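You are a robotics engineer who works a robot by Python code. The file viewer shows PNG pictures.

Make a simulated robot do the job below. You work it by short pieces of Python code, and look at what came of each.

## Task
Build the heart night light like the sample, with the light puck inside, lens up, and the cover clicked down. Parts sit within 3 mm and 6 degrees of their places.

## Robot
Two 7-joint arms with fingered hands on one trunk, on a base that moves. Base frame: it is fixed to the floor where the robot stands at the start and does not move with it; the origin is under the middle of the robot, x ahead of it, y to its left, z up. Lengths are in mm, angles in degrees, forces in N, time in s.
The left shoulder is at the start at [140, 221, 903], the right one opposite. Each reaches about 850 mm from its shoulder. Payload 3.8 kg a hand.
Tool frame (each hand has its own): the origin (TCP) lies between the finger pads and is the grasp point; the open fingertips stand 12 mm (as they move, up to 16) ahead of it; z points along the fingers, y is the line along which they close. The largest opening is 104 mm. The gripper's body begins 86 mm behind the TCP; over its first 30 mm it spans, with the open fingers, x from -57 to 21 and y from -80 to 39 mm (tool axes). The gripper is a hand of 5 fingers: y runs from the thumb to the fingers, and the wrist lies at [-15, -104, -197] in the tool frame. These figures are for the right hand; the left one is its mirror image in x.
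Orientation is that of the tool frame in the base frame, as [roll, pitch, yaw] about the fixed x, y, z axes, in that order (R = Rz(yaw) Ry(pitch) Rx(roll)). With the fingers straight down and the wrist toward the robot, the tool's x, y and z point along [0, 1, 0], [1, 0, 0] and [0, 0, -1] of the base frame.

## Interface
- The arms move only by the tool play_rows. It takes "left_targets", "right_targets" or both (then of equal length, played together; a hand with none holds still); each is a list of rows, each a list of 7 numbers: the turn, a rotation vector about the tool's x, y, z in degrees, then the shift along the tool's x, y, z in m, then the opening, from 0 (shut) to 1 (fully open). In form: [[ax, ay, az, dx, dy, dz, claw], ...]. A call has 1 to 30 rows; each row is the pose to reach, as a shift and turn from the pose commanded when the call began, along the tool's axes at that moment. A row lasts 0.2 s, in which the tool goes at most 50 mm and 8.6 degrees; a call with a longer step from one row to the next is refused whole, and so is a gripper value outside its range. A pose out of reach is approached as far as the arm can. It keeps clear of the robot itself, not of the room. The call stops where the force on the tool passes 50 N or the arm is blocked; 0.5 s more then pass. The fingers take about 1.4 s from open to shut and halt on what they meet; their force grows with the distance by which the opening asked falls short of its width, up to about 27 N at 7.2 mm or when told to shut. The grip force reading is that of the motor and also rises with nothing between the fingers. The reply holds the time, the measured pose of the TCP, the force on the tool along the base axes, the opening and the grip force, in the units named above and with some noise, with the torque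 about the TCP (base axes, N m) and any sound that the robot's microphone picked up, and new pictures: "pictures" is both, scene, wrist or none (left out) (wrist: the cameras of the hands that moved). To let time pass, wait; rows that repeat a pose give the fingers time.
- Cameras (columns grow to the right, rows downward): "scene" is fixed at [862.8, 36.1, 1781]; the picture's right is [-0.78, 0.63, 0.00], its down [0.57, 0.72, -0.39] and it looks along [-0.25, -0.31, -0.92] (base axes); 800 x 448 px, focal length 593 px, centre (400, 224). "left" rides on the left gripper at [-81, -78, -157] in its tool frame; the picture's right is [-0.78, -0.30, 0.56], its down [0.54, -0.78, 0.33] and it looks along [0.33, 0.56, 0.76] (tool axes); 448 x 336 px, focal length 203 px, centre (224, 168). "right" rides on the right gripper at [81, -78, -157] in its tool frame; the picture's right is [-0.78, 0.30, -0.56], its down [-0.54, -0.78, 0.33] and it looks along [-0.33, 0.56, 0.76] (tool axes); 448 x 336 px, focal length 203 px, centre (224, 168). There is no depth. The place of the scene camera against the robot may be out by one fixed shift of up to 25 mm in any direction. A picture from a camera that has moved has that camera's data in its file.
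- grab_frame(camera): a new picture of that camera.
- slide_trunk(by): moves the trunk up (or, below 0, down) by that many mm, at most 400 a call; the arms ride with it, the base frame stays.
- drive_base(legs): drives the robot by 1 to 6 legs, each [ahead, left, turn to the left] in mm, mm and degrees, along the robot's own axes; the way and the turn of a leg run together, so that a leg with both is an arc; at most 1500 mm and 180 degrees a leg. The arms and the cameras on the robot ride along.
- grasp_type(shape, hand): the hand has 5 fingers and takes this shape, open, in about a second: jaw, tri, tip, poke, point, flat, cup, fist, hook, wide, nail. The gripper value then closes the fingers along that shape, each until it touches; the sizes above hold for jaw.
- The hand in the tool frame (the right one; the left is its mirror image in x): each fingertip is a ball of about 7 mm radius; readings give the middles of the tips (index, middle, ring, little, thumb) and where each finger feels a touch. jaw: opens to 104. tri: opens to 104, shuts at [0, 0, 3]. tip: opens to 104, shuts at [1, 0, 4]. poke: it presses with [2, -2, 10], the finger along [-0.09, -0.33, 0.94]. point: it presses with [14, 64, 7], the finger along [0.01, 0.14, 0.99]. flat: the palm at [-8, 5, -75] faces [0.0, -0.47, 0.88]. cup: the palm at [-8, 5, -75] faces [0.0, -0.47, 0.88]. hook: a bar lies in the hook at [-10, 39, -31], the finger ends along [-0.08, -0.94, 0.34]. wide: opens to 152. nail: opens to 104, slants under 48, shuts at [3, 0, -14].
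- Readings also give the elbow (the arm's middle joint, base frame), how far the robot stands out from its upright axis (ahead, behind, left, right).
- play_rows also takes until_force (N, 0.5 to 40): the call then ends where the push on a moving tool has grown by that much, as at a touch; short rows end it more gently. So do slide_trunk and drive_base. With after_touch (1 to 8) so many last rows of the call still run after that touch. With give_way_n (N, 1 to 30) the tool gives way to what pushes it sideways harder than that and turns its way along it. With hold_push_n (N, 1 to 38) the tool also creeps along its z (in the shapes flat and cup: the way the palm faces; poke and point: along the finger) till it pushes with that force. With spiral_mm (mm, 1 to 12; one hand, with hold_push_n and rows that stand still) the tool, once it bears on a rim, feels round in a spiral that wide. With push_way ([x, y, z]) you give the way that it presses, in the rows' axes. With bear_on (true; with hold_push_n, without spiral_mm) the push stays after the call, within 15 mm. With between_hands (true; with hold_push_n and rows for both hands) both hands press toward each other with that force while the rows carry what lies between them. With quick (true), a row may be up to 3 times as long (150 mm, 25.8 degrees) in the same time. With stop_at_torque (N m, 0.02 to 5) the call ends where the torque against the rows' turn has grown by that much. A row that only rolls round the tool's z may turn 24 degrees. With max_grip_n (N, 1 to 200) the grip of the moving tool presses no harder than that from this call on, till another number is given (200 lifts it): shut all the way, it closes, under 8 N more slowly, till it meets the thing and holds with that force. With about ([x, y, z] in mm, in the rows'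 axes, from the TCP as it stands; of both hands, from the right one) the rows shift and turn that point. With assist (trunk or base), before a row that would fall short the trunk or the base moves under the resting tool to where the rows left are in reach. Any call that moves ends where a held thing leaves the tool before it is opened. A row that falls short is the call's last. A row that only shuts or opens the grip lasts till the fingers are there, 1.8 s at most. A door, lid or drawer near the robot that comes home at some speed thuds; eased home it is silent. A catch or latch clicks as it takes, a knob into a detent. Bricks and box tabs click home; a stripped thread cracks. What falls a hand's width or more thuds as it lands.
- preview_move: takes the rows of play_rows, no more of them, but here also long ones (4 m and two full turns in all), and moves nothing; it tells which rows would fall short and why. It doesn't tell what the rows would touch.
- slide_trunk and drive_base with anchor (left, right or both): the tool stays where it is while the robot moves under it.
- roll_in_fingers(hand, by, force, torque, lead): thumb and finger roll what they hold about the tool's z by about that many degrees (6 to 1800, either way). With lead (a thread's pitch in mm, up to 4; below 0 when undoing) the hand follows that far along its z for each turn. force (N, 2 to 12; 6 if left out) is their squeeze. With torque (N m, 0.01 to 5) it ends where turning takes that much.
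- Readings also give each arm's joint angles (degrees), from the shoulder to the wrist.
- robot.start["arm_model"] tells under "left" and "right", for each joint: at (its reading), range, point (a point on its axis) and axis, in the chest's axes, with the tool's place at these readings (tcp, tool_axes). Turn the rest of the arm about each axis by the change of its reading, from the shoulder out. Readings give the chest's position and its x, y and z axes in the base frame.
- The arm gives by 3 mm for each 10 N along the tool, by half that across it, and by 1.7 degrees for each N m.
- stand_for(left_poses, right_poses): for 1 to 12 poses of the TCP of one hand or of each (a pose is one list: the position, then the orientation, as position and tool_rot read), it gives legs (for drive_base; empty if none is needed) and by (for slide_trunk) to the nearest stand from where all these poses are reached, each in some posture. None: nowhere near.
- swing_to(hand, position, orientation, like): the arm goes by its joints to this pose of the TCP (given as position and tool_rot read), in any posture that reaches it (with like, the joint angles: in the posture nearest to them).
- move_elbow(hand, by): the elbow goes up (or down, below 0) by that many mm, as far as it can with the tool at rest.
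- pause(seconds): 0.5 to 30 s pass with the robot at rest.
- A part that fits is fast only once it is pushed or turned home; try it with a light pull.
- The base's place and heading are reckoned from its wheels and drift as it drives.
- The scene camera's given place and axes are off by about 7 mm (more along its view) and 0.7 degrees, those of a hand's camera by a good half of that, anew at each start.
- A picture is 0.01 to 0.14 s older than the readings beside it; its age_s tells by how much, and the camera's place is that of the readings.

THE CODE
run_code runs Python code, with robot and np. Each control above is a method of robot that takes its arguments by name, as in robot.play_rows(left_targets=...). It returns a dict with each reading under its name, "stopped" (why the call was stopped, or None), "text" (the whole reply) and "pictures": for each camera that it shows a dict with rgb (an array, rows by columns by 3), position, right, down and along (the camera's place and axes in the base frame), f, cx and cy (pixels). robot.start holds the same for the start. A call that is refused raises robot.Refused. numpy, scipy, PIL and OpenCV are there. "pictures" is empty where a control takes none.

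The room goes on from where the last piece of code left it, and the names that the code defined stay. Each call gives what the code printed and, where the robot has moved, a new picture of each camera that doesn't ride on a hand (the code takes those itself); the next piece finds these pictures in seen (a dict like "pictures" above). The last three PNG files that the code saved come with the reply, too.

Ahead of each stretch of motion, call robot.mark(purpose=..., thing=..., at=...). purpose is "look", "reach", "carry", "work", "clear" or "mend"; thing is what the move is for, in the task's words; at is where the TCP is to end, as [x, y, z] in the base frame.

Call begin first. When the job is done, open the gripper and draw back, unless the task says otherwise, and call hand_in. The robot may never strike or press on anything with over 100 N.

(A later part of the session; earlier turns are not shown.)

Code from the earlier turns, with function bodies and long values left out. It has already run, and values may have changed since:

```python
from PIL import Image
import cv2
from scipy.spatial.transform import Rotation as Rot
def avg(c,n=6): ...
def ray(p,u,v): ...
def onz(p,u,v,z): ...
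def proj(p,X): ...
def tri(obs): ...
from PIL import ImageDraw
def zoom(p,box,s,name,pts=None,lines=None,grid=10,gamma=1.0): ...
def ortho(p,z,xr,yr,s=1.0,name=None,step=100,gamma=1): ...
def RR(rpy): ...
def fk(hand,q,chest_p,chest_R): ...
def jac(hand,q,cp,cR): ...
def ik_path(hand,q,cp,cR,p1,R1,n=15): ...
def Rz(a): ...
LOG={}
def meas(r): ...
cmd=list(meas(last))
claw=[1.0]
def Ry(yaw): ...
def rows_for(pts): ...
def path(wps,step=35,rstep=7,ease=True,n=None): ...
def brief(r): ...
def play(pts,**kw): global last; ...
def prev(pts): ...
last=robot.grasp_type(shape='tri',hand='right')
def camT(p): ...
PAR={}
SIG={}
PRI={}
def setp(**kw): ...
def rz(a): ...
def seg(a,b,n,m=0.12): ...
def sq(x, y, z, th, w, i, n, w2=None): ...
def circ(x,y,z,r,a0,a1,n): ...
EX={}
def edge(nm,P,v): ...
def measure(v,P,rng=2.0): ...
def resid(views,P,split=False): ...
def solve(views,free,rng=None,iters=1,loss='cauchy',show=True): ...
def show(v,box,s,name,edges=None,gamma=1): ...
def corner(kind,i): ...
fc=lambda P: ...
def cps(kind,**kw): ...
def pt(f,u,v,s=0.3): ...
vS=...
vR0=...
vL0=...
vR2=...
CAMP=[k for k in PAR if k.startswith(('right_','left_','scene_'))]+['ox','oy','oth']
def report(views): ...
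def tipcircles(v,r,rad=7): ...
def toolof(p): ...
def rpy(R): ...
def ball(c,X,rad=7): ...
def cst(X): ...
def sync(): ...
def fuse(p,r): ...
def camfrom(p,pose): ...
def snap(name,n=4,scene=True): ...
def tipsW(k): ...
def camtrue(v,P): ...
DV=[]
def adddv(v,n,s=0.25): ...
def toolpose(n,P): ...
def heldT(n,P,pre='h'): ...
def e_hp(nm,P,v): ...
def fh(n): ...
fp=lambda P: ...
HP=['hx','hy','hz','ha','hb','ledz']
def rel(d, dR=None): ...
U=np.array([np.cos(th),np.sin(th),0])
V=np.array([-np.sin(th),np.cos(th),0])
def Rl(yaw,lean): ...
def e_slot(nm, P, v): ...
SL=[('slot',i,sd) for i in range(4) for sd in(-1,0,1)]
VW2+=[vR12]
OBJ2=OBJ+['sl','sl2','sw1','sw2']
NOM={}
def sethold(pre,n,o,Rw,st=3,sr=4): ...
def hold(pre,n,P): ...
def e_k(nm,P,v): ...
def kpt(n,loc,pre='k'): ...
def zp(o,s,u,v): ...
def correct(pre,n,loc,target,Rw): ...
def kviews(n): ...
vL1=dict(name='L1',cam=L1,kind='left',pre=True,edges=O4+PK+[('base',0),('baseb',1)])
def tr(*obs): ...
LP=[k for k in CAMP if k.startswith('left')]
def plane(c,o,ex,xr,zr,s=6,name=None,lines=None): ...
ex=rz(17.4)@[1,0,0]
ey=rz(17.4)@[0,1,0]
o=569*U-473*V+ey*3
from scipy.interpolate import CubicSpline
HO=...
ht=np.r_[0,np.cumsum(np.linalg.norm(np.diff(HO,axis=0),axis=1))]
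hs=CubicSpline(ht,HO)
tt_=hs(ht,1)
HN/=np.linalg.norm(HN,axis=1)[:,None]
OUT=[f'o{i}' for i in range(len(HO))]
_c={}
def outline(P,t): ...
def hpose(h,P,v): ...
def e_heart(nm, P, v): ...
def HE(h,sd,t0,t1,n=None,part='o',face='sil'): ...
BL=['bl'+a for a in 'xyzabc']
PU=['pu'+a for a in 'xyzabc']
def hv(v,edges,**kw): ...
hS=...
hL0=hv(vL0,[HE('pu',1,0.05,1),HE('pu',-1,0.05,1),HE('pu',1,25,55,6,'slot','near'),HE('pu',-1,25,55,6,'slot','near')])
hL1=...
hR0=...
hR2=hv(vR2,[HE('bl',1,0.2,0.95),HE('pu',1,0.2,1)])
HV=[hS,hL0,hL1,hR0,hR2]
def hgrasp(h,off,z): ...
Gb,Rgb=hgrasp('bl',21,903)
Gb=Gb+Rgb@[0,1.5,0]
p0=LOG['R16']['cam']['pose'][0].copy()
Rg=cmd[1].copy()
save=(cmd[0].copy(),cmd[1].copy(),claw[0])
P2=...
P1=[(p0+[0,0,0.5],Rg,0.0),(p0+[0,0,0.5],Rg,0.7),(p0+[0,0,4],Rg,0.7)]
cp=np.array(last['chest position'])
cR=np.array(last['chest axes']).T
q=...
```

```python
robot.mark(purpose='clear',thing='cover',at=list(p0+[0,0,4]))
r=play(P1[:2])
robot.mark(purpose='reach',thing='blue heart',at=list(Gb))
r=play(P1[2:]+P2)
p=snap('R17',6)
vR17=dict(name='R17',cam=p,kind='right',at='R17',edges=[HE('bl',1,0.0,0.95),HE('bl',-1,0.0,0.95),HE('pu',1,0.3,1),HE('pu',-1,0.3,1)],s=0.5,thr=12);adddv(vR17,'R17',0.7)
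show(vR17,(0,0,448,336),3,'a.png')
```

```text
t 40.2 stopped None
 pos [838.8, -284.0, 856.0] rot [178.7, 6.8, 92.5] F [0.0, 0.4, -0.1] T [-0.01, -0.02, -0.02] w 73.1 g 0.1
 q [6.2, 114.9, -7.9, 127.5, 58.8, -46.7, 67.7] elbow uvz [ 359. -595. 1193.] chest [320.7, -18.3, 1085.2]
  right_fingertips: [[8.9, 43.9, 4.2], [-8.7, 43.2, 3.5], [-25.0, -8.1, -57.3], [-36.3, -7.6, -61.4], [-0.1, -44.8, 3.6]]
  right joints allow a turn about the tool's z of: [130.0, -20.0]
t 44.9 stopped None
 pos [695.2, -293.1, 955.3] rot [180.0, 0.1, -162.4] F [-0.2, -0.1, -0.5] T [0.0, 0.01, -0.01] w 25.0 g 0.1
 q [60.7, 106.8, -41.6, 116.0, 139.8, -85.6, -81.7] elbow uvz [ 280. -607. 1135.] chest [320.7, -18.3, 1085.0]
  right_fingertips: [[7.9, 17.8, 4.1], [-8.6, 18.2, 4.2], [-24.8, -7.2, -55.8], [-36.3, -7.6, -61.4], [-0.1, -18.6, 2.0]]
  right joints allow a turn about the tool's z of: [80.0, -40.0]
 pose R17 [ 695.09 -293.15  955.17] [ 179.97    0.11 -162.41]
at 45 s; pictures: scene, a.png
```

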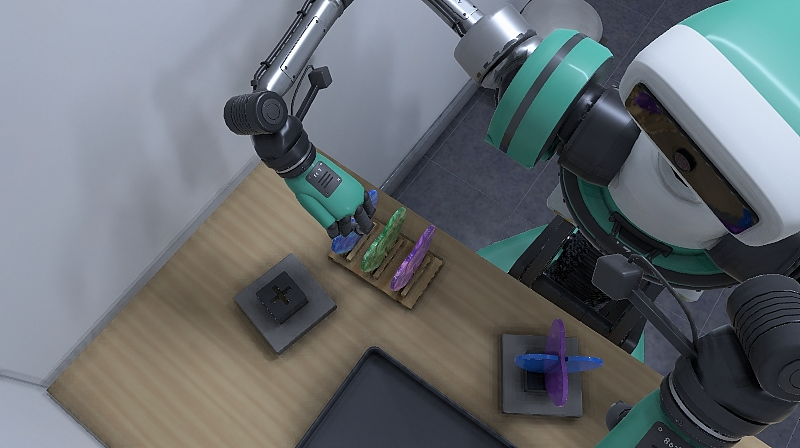

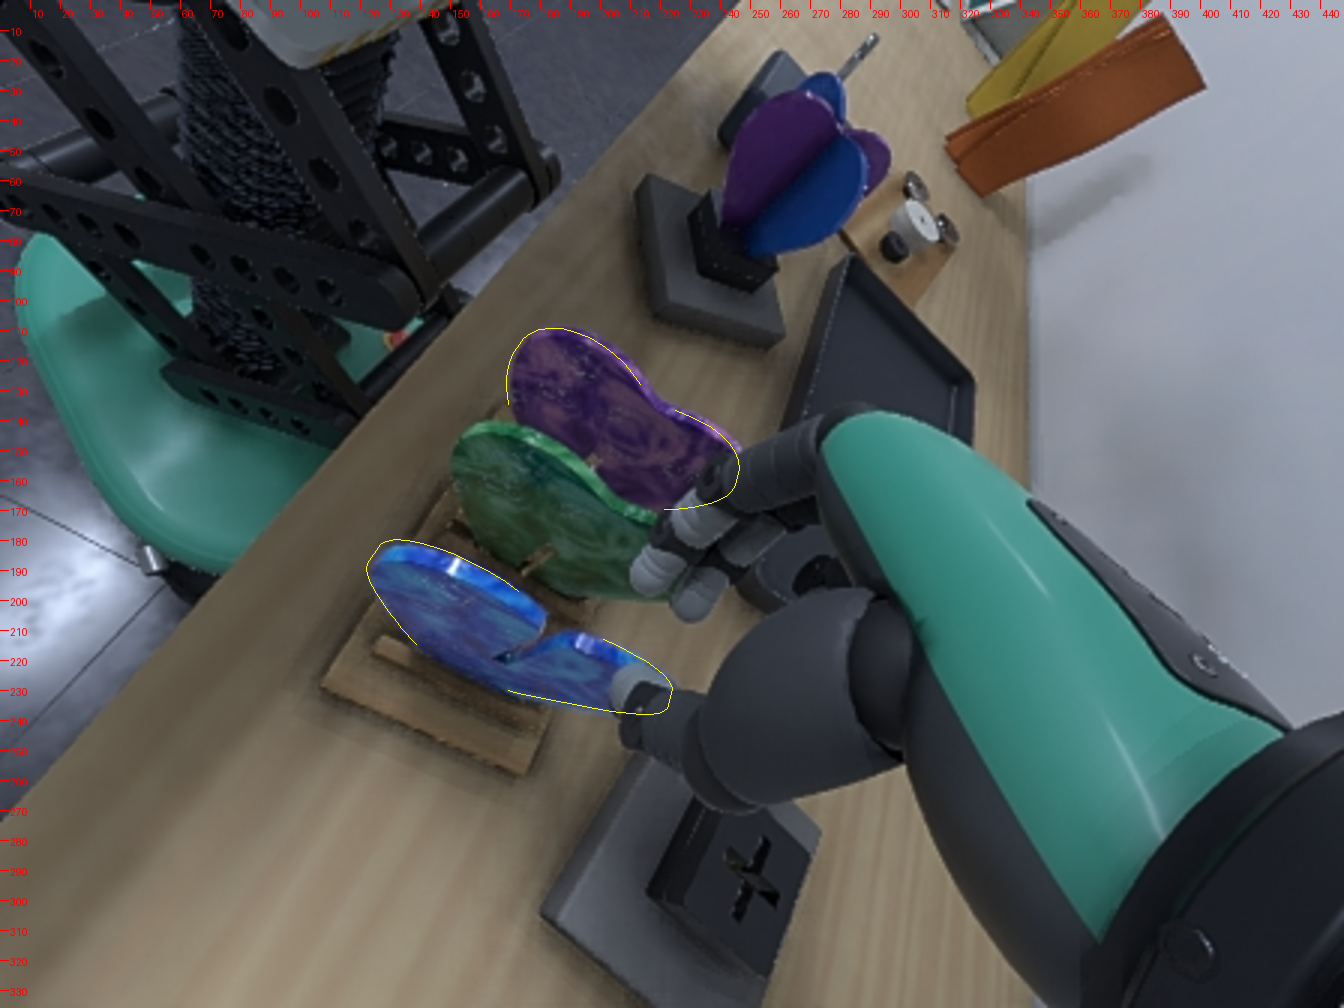

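```python
setp(c2x=(835.2,1.5),c2y=(-287.4,1.5),c2th=(2,1),c2z=(857,2))
def e_c2(nm,P,v):
    Q=dict(P,cx=P['c2x'],cy=P['c2y'],cth=P['c2th'],zt=P['c2z']-P['ch']);return edge(nm[1:],Q,v)
EX['c2']=e_c2;C2=['c2x','c2y','c2th','c2z']
SL2=[('c2',)+s_ for s_ in SL]
vR17['edges']=[HE('bl',1,0.0,0.3),HE('bl',1,0.8,0.92),HE('bl',-1,0.0,0.92),HE('pu',1,0.7,1),HE('pu',-1,0.3,1),('c2','covb',2),('c2','covb',3),('c2','cov',0),('baseb',2),('baseb',3)]+SL2
vR17['mask']=lambda uv:~((uv[:,0]>202)&(uv[:,1]>218)&(uv[:,1]<272))
vR17['thr']=6
vS17=dict(name='S17',cam=LOG['R17']['scene'],kind='scene',edges=[('c2','cov',0),('c2','cov',2),('c2','cov',3),('c2','covb',1),('base',0),('base',3),('baseb',1)]+SL2,thr=6)
solve([vR17,vS17],C2+['R17_x','R17_y','R17_z'],rng=2,iters=2)
ALLV=VW2+[vL1,vR17,vS17]+HV
solve(ALLV,CAMP+OBJ2+HP+[k for k in DV if k.split('_')[0] in('R2','R3','R4','R5','R6','R8','R9','R12','R17')]+C2+BL+PU+OUT+['tk'],rng=1.3,iters=2)
report([vR17,vS17])
show(vR17,(100,170,290,336),6,'a.png',gamma=0.7);show(vS17,(230,245,345,360),9,'b.png',gamma=0.6)
```

```text
c2x=835.64±0.11  c2y=-287.69±0.12  c2th=2.35±0.29  c2z=858.98±0.29  R17_x=-2.30±0.17  R17_y=0.17±0.14  R17_z=1.05±0.31
right_t0=2.63±0.33  right_r0=-0.35±0.05  right_t1=-5.70±0.37  right_r1=0.04±0.04  right_t2=5.92±0.54  right_r2=0.12±0.06  left_t0=0.05±1.04  left_r0=-0.13±0.08  left_t1=1.85±0.97  left_r1=0.49±0.07  left_t2=-7.52±0.82  left_r2=0.34±0.10  scene_t0=3.41±2.38  scene_r0=0.61±0.19  scene_t1=13.45±3.23  scene_r1=0.17±0.15  scene_t2=21.23±1.50  scene_r2=0.11±0.07  ox=1.37±0.67  oy=-0.11±0.79  oth=0.22±0.08  zt=800.89±0.50  bx=835.84±0.35  by=-286.79±0.34  bth=2.02±0.12  bw=58.94±0.11  bh=23.22±0.41  sw=25.09±0.06  sh=5.75±0.30  pr=20.50±0.06  px=1009.24±0.39  py=-208.36±0.35  ph=12.17±0.37  prad=19.77±0.11  cx=1002.20±0.40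  cy=-390.09±0.39  cth=24.51±0.17  cw=29.05±0.07  ch=30.13±0.23  sl=18.58±0.14  sl2=18.68±0.14  sw1=3.42±0.07  sw2=3.41±0.06  hx=-2.66±0.38  hy=-2.36±0.35  hz=1.38±0.56  ha=0.67±2.00  hb=3.21±1.48  ledz=0.97±0.27  R2_x=-0.61±0.25  R2_y=-0.13±0.25  R2_z=-0.17±0.28  R3_x=0.68±0.17  R3_y=0.02±0.17  R3_z=-0.18±0.26  R4_x=-0.09±0.19  R4_y=-0.59±0.19  R4_z=0.15±0.24  R5_x=-0.06±0.20  R5_y=0.81±0.19  R5_z=-0.37±0.26  R6_x=0.31±0.20  R6_y=-0.12±0.20  R6_z=0.16±0.25  R8_x=-0.35±0.18  R8_y=-0.43±0.18  R8_z=0.01±0.26  R9_x=0.32±0.20  R9_y=0.30±0.19  R9_z=0.12±0.27  R12_x=-0.04±0.23  R12_y=0.15±0.22  R12_z=0.02±0.25  R17_x=-1.63±0.50  R17_y=-0.24±0.53  R17_z=0.75±0.44  c2x=836.35±0.36  c2y=-287.37±0.35  c2th=2.30±0.29  c2z=857.65±0.55  blx=676.32±0.71  bly=-300.58±0.50  blz=806.03±0.59  bla=-0.33±0.17  blb=0.06±0.40  blc=17.53±0.15  pux=644.28±0.64  puy=-194.98±0.53  puz=803.20±0.59  pua=0.00±0.19  pub=-0.20±0.30  puc=17.51±0.14  o0=0.86±1.11  o1=0.14±0.55  o2=0.58±0.41  o3=0.75±0.37  o4=0.69±0.27  o5=-0.74±0.25  o6=-1.33±0.36  o7=-0.75±0.50  o8=-0.13±0.62  o9=0.29±0.63  o10=0.68±0.61  o11=0.10±0.71  tk=3.11±0.08
R17 Hblo10.00.38sil:+0.27/0.32(6); Hblo10.80.923sil:-0.22/0.00(1); Hblo-10.00.9225sil:+0.20/0.25(23); Hpuo10.718sil:+0.65/0.46(6); Hpuo-10.3119sil:-0.34/0.40(18); c2covb2:-0.12/0.05(7); c2covb3:-0.10/0.55(5); c2cov0:+0.08/0.17(10); baseb2:+0.59/0.06(5); baseb3:+0.25/0.22(7); c2slot0-1:-0.05/0.13(6); c2slot00:+0.01/0.05(3); c2slot01:+0.16/0.16(6); c2slot1-1:+0.13/0.08(6); c2slot10:+0.10/0.10(3); c2slot11:-0.22/0.22(6); c2slot2-1:-0.20/0.11(6); c2slot20:+0.07/0.27(3); c2slot21:+0.20/0.55(4); c2slot3-1:+0.43/0.22(6); c2slot30:-0.17/0.08(3); c2slot31:+0.07/0.10(6)
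S17 c2cov0:+0.06/0.52(8); c2cov2:-0.26/0.11(10); c2cov3:+0.24/0.05(10); c2covb1:-0.10/0.06(10); base0:-0.48/0.20(14); base3:-0.82/0.31(11); baseb1:+0.31/0.14(10); c2slot0-1:-0.19/0.08(6); c2slot00:-0.51/0.15(3); c2slot01:-0.59/0.64(6); c2slot1-1:-0.03/0.10(6); c2slot10:-0.14/0.30(3); c2slot11:-0.17/0.22(6); c2slot2-1:+0.13/0.76(5); c2slot20:-0.19/0.56(3); c2slot21:+0.12/0.04(6); c2slot3-1:-0.25/0.31(6); c2slot30:-0.20/0.05(3); c2slot31:+0.22/0.13(6)
at 45 s; pictures: a.png, b.png
```

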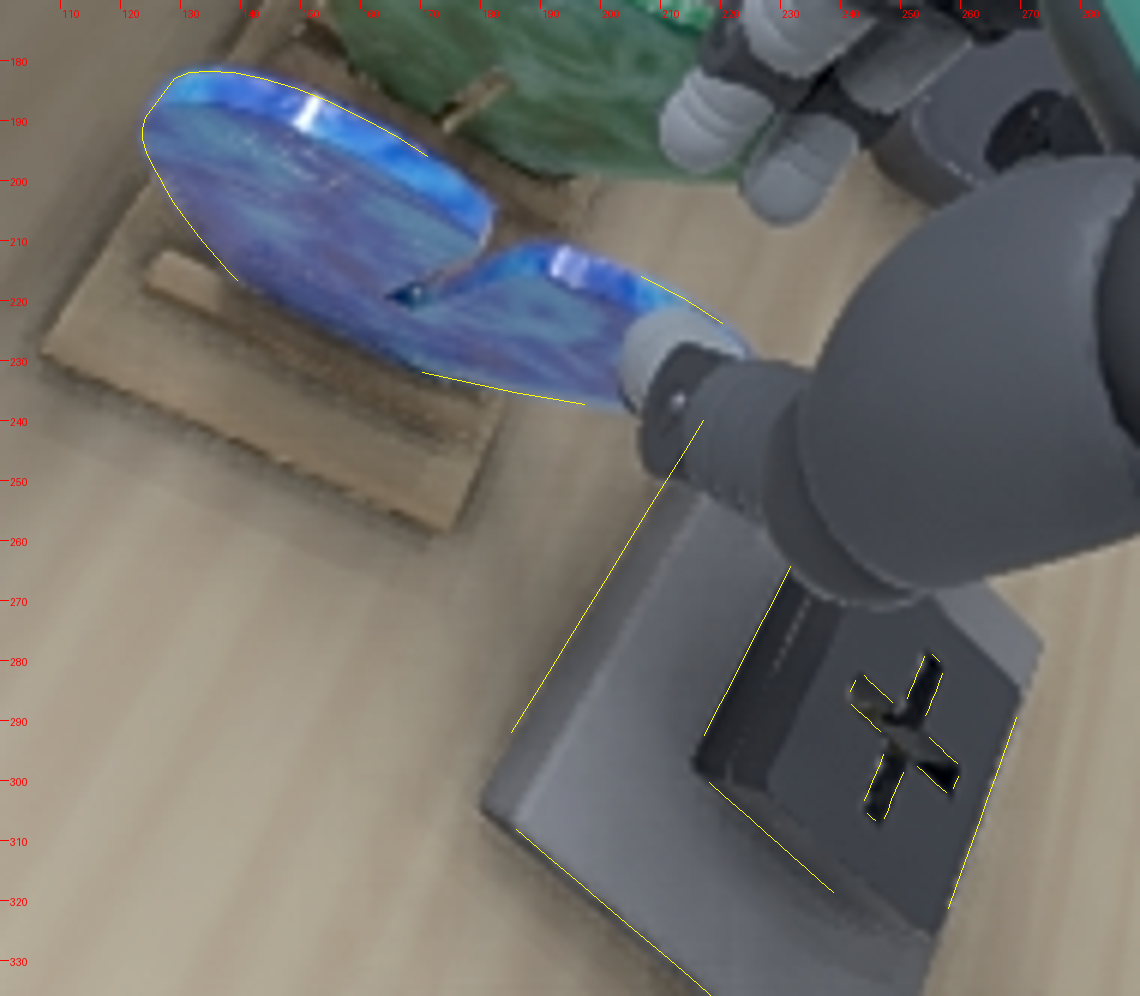

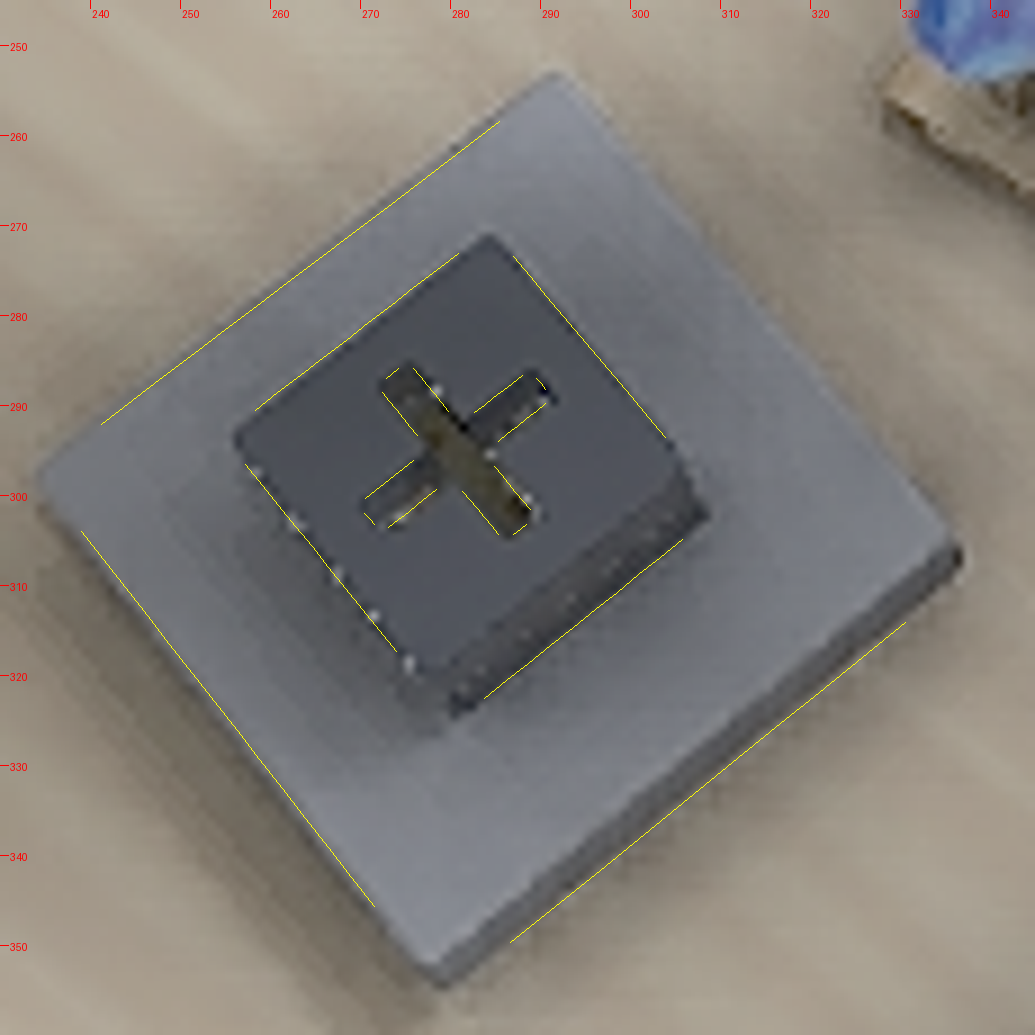

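```python
tg=cmd[0]+[0.8,0.2,-52.5];Rg=cmd[1].copy()
r=play(path([(tg,Rg,0.22)],step=11)+[(tg,Rg,0.0)],max_grip_n=14)
p=snap('R18',6)
vR18=dict(name='R18',cam=p,kind='right',at='R18',edges=[HE('bl',1,0.0,0.95),HE('bl',-1,0.0,0.95)],s=0.5,thr=12);adddv(vR18,'R18',0.7)
for a in 'xyz': PAR['R18_'+a]=PAR['R17_'+a]
show(vR18,(100,130,290,290),6,'a.png',gamma=0.7)
```

```text
t 47.7 stopped None
 pos [694.7, -293.6, 901.6] rot [180.0, 0.0, -162.5] F [0.0, 0.4, -0.3] T [0.03, -0.01, 0.03] w 2.6 g 12.3
 q [58.1, 106.8, -48.4, 117.6, 136.8, -78.4, -86.6] elbow uvz [ 282. -612. 1134.] chest [320.8, -18.3, 1085.0]
  right_fingertips: [[9.3, 6.9, 3.7], [-9.2, 8.9, 3.6], [-24.8, -7.2, -55.8], [-36.3, -7.6, -61.4], [0.0, -10.9, 3.4]]
  right_touch: [[9.1, 0.3, 3.7], [-9.6, 1.0, 3.8], -, -, [0.5, -4.1, 3.0]]
  right joints allow a turn about the tool's z of: [70.0, -50.0]
 pose R18 [ 694.83 -293.4   901.47] [ 179.98    0.   -162.54]
at 48 s; pictures: scene, a.png
```

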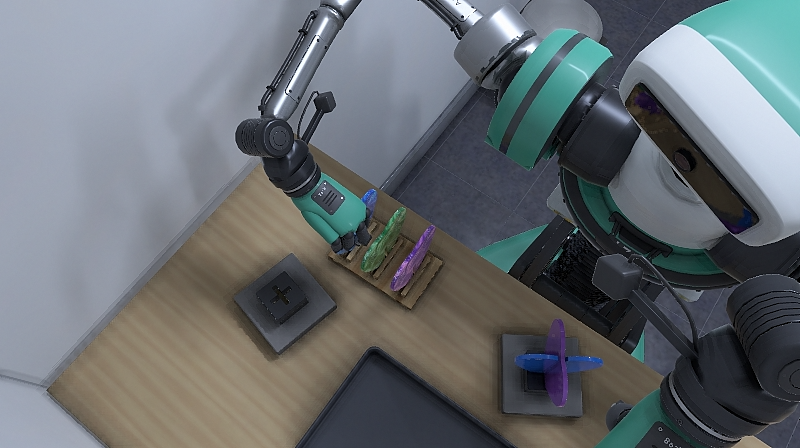

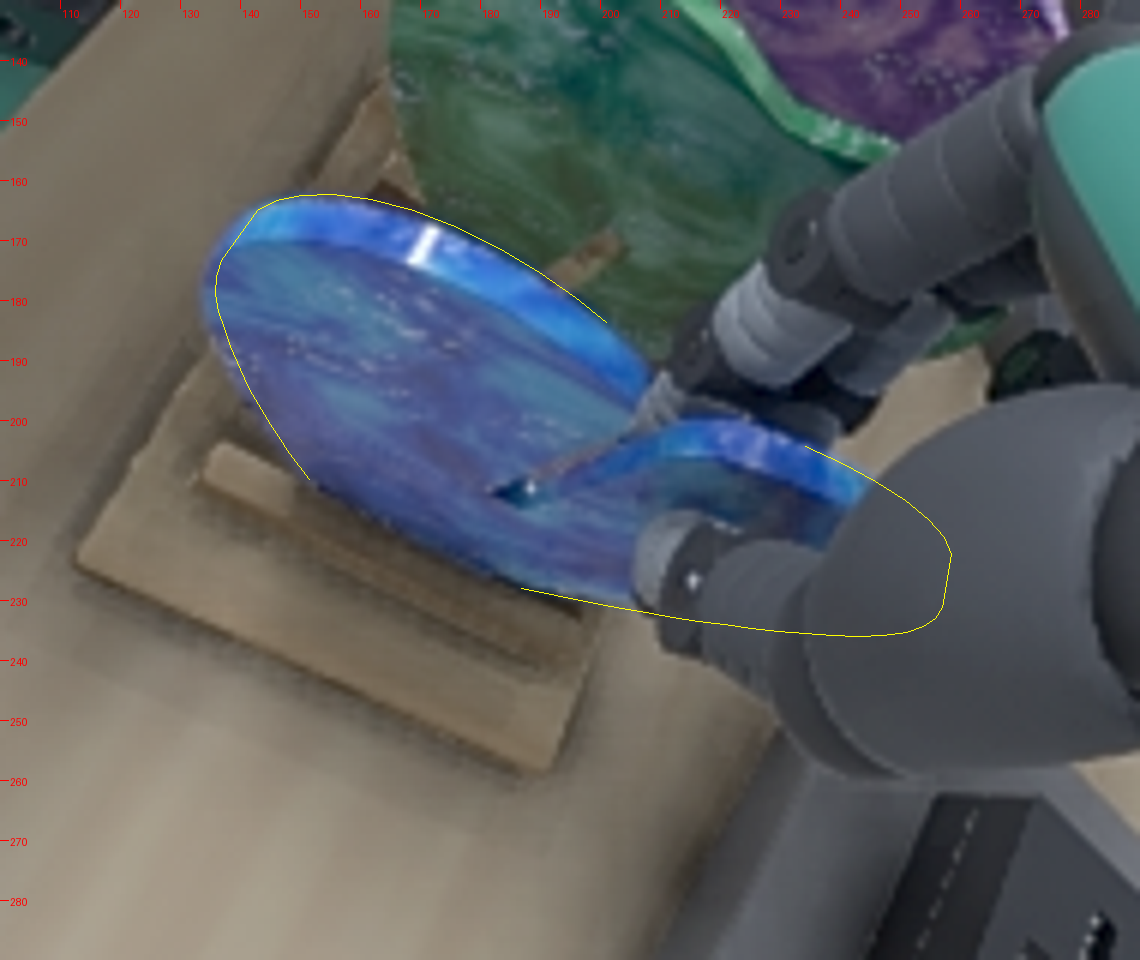

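```python
solve([dict(vR18,edges=[HE('bl',1,0.0,0.12),HE('bl',1,0.85,0.92),HE('bl',-1,0.0,0.92)])],['R18_x','R18_y','R18_z'],rng=2,iters=2)
o,R_=hpose('bl',PAR,None)
HB=sethold('B','R18',o,R_,st=4,sr=5);print([round(PAR[k],1) for k in HB])
Rw=rz(PAR['c2th'])
tg,Rg=correct('B','R18',[0,0,0],[PAR['c2x'],PAR['c2y'],874],Rw);print(tg,rpy(Rg))
Rg=Ry(180+PAR['c2th'])
robot.mark(purpose='carry',thing='blue heart',at=list(tg-[0,0,30]))
p0=cmd[0].copy();R0_=cmd[1].copy()
P1=path([(p0+[0,0,22],R0_,0),(p0+[3,0,48],R0_,0),(p0+[35,3,76],Ry(194),0),(tg+[-35,-2,12],Ry(185),0),(tg,Rg,0)],step=22)
print(len(P1));prev(P1)
r=play(P1)
p=snap('R19',6)
Image.fromarray((255*(p['rgb']/255.)**0.7).astype(np.uint8)).resize((1344,1008),Image.BICUBIC).save('a.png')
zoom(LOG['R19']['scene'],(205,210,345,360),7,'c.png',gamma=0.6)
```

```text
R18_x=-0.96±0.22  R18_y=1.07±0.29  R18_z=0.69±0.61
[19.2, -2.6, 96.1, 0.0, 0.0, 0.0]
[ 857.8  -284.56  970.5 ] [ 179.67    0.06 -177.83]
13
every row is in reach
right fingertips at the last pose, as now bent (base frame): [[848.0, -279.0, 966.0], [866.0, -277.0, 966.0], [882.0, -291.0, 1026.0], [893.0, -292.0, 1032.0], [857.0, -296.0, 967.0]]
t 51.0 stopped None
 pos [857.3, -284.9, 970.5] rot [-179.9, 0.2, -177.5] F [-0.9, 0.5, -0.1] T [0.01, -0.02, -0.02] w 0.1 g 14.2
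 q [72.1, 66.3, -32.1, 82.1, 108.7, -102.2, -62.2] elbow uvz [ 438. -593. 1030.] chest [320.6, -18.3, 1085.0]
  right_fingertips: [[8.6, 8.5, 3.6], [-8.8, 5.3, 3.8], [-24.5, -3.9, -65.9], [-37.3, -6.3, -69.9], [0.9, -8.0, 4.7]]
  right_touch: [[9.5, 3.5, 3.8], [-8.3, 2.2, 3.3], -, -, [-0.6, -3.9, 3.7]]
  right joints allow a turn about the tool's z of: [140.0, -30.0]
 pose R19 [ 857.3  -284.76  970.4 ] [-179.92    0.15 -177.53]
at 51 s; pictures: scene, a.png, c.png
```

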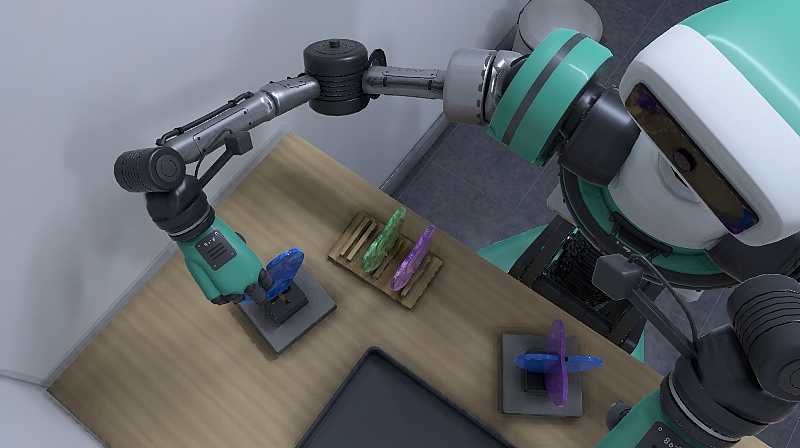

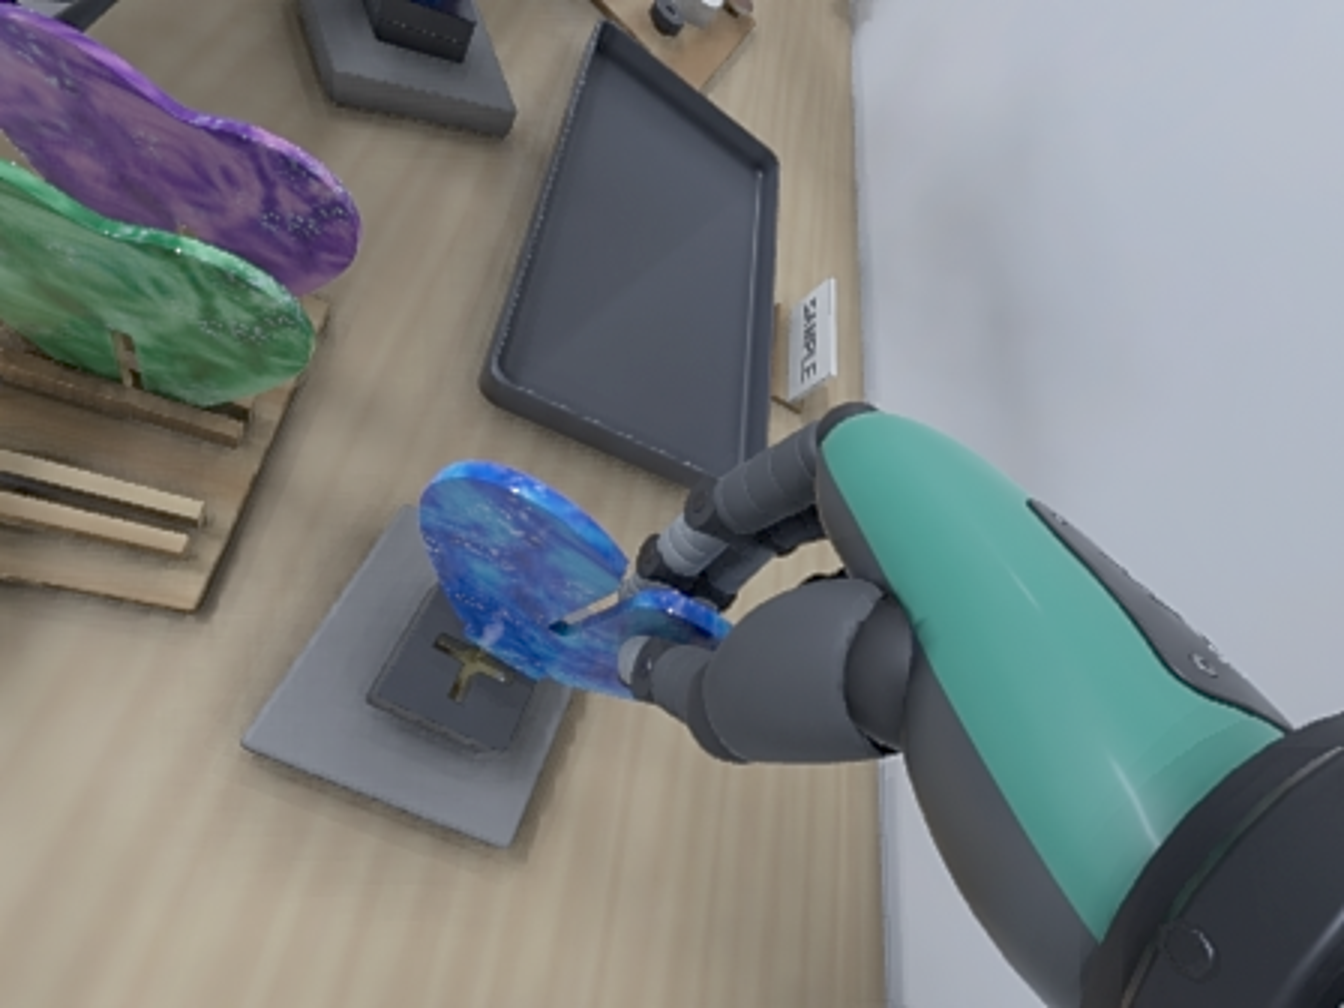

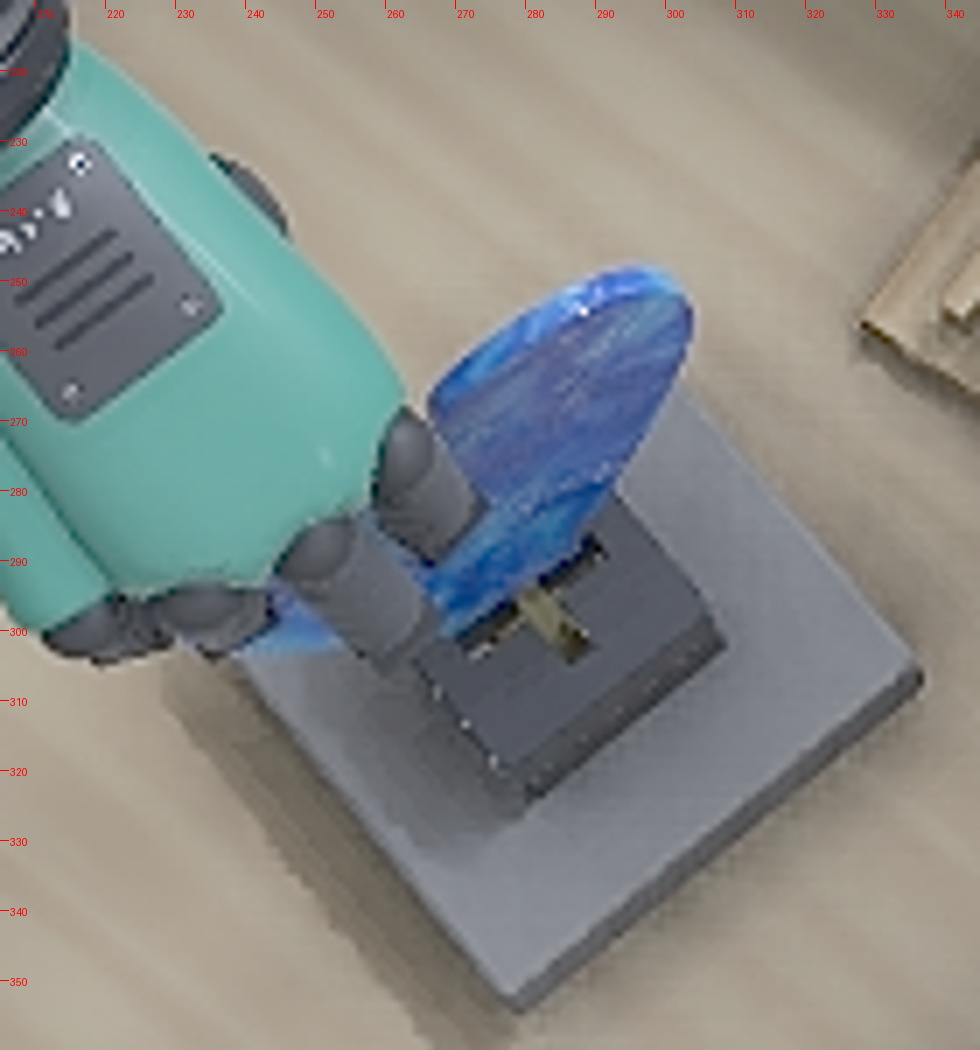

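```python
BE=[HE('B',1,0.0,0.3),HE('B',-1,0.0,0.92),HE('B',1,0,13,5,'tab'),HE('B',-1,0,13,5,'tab'),HE('B',1,-16,16,10,'bot'),HE('B',1,0.8,0.92)]
vR19=dict(name='R19',cam=LOG['R19']['cam'],kind='right',at='R19',edges=BE+SL2,s=0.5,thr=8);adddv(vR19,'R19',1.0)
vS19=dict(name='S19',cam=LOG['R19']['scene'],kind='scene',at='R19',edges=list(BE),s=0.4,thr=8)
PAR['Bc']=5
show(vR19,(115,145,255,260),9,'a.png',gamma=0.7)
zoom(vR19['cam'],(115,145,255,260),9,'b.png',gamma=0.7)
zoom(vS19['cam'],(230,240,315,320),13,'c.png',gamma=0.7)
```

```text
at 51 s; pictures: a.png, b.png, c.png
```

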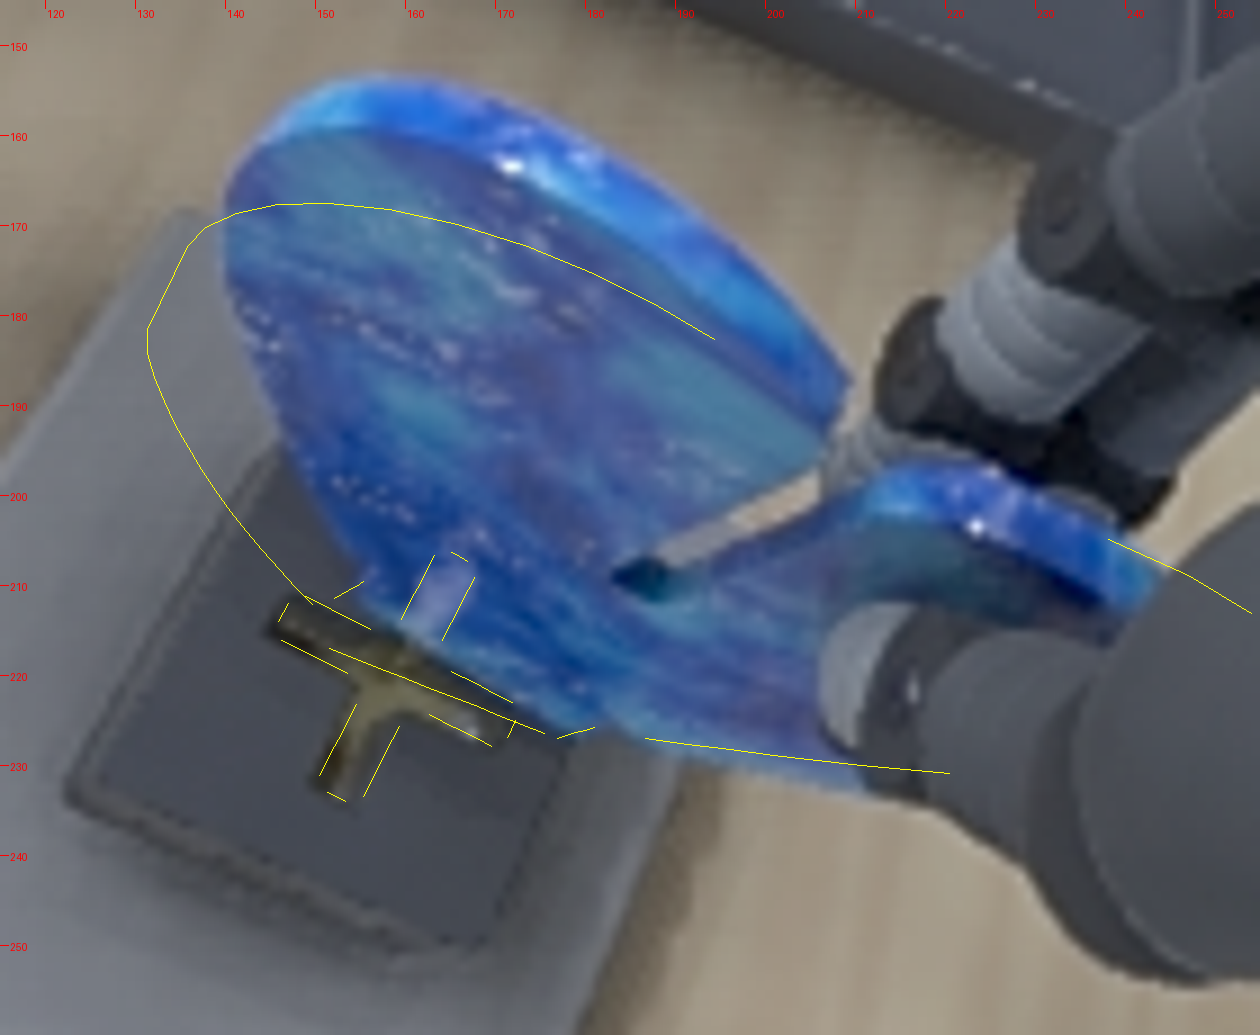

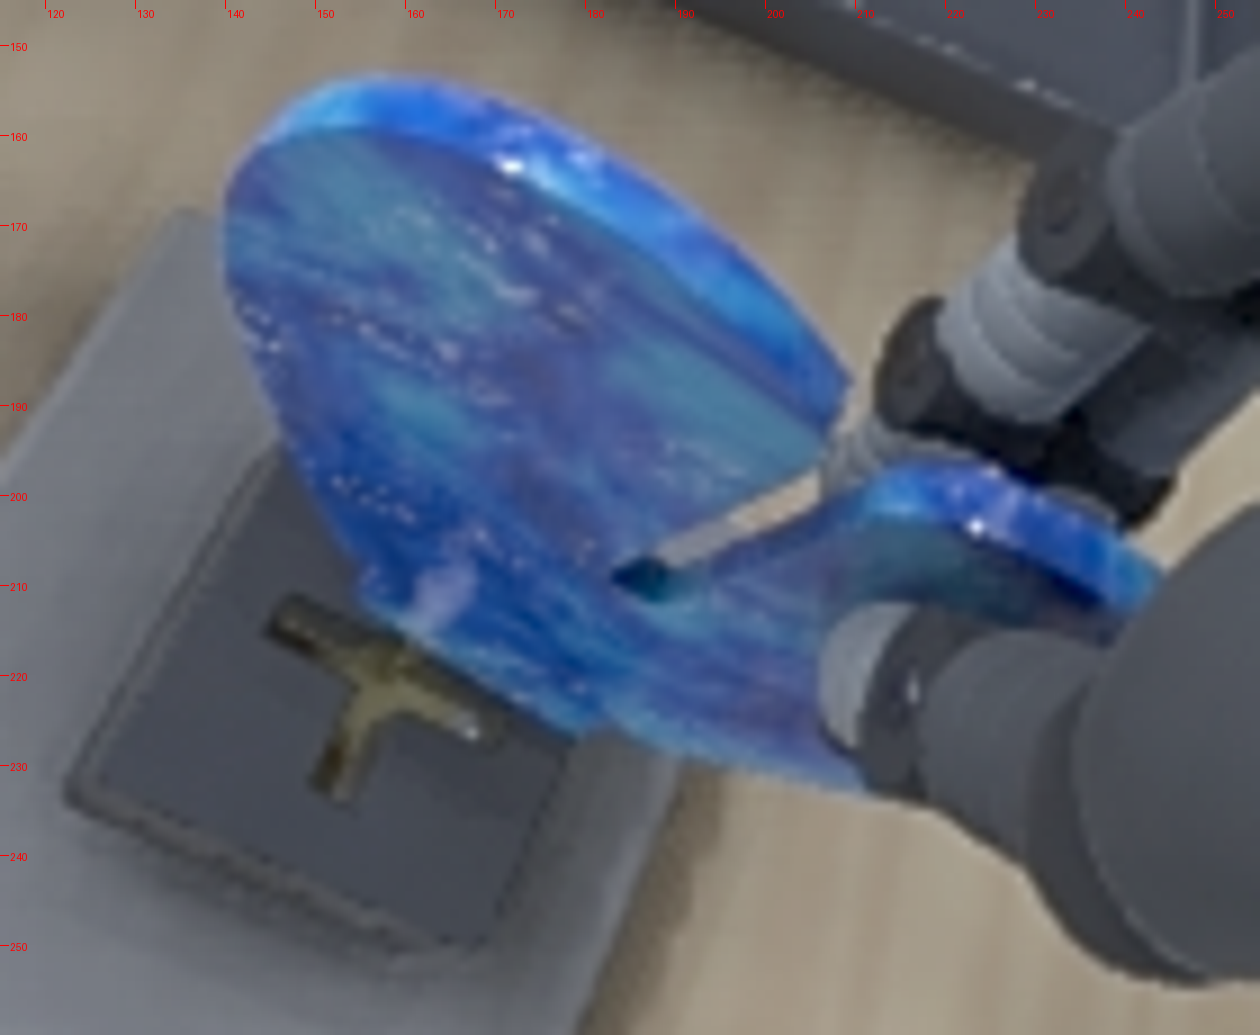

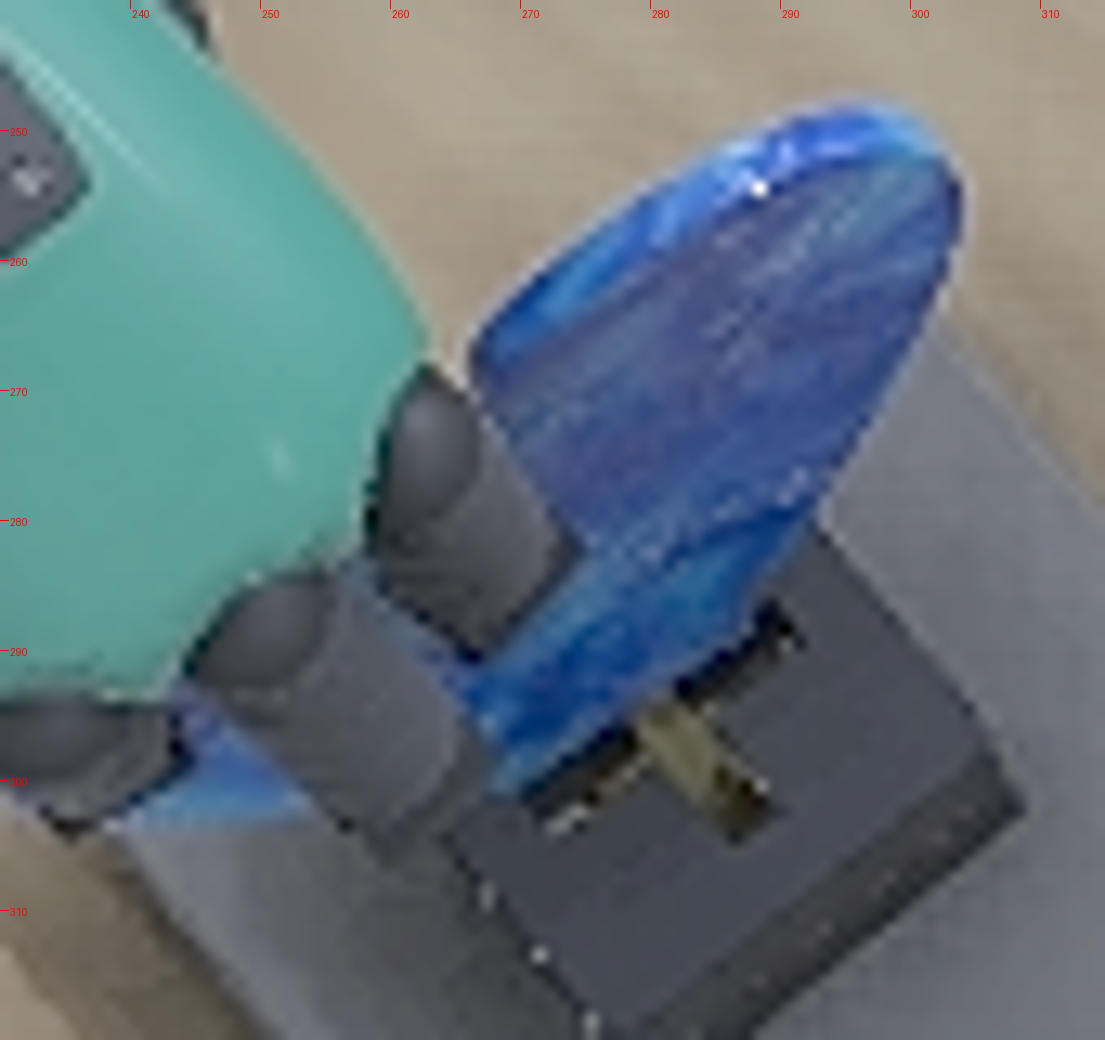

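```python
def hpt(h,n,f):
    def g(P):
        o,R_=hold(h,n,P);return o+R_@np.array(f(P),float)
    return g
o1=(115,145);o2=(230,240)
vR19['pts']=[(hpt('B','R19',lambda P:(-P['tabw'],-P['tk'],0)),zp(o1,9,357,603),0.6),(hpt('B','R19',lambda P:(P['tabw'],-P['tk'],0)),zp(o1,9,578,738),0.6),
 (hpt('B','R19',lambda P:(-P['hsw'],-P['tk'],P['hsz'])),zp(o1,9,610,576),0.7),(hpt('B','R19',lambda P:(P['hsw'],-P['tk'],P['hsz'])),zp(o1,9,657,603),0.7)]
vS19['pts']=[(hpt('B','R19',lambda P:(-P['tabw'],P['tk'],0)),zp(o2,13,745,617),0.6),(hpt('B','R19',lambda P:(P['tabw'],P['tk'],0)),zp(o2,13,505,797),0.6)]
PAR['Bc']=-7
for k in HB: SIG[k]*=2
vR19['m']=[];vS19['m']=[]
sv=SIG['Bc'];PRI['Bc']=-7;SIG['Bc']=1
solve([vR19,vS19],HB,loss=None);SIG['Bc']=sv
vR19['edges']=[HE('B',1,0.0,0.25),HE('B',-1,0.0,0.98),HE('B',1,-16,16,10,'bot'),HE('B',-1,66,108,8,'slot','near'),HE('B',1,0.85,0.98)]+[('c2','slot',i,s_) for i,s_ in[(2,0),(2,1),(2,-1),(3,0),(3,1),(3,-1),(0,-1)]]+[('c2','covb',2),('c2','covb',3)]
vS19['edges']=[HE('B',-1,0.0,0.98),HE('B',1,-16,16,10,'bot'),HE('B',1,0.3,0.45)]
for v in(vR19,vS19): v['_f']={}
show(vR19,(115,145,255,260),9,'a.png',gamma=0.7)
solve([vR19,vS19],HB+['R19_x','R19_y','R19_z'],rng=3,iters=3)
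for v in(vR19,vS19): v['_f']={}
solve([vR19,vS19],HB+['R19_x','R19_y','R19_z','tabw','hsz'],rng=1.5,iters=2);report([vR19,vS19])
o,R_=hold('B','R19',PAR);print('bottom',o,rpy(R_),'slot',[round(PAR[k],2) for k in C2])
show(vR19,(115,145,255,260),9,'b.png',gamma=0.7)
show(vS19,(230,240,315,320),13,'c.png',gamma=0.7)
```

```text
Bx=17.98±0.43  By=-0.03±0.41  Bz=90.30±1.18  Ba=0.95±0.70  Bb=-2.41±0.62  Bc=-5.60±0.78
Bx=17.30±0.45  By=0.58±0.20  Bz=94.96±0.54  Ba=-0.47±0.14  Bb=-1.31±0.31  Bc=-5.03±0.19  R19_x=0.81±0.17  R19_y=0.11±0.21  R19_z=0.77±0.71
Bx=17.47±0.43  By=0.48±0.19  Bz=95.15±0.49  Ba=-0.59±0.13  Bb=-1.24±0.29  Bc=-5.06±0.18  R19_x=0.70±0.16  R19_y=0.03±0.19  R19_z=1.18±0.64  tabw=17.23±0.53  hsz=59.28±0.96
R19 HBo10.00.257sil:-0.01/0.08(7); HBo-10.00.9827sil:+0.02/0.24(27); HBbot1-161610sil:+0.54/0.15(10); HBslot-1661088near:+0.04/0.49(8); HBo10.850.983sil:+0.11/0.39(2); c2slot20:-0.34/0.07(3); c2slot21:+0.32/0.26(6); c2slot2-1:-0.34/0.14(5); c2slot30:-0.30/0.34(3); c2slot31:-0.05/0.60(3); c2slot3-1:+0.12/0.25(5); c2slot0-1:-0.11/0.10(6); c2covb2:+0.09/0.12(10); c2covb3:+0.28/0.81(8)
S19 HBo-10.00.9827sil:+0.16/0.33(26); HBbot1-161610sil:-0.66/0.27(10); HBo10.30.454sil:-0.03/0.77(4)
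bottom [ 840.77 -285.12  876.39] [-0.95 -1.38 -2.5 ] slot [np.float64(836.35), np.float64(-287.37), np.float64(2.3), np.float64(857.65)]
at 51 s; pictures: a.png, b.png, c.png
```

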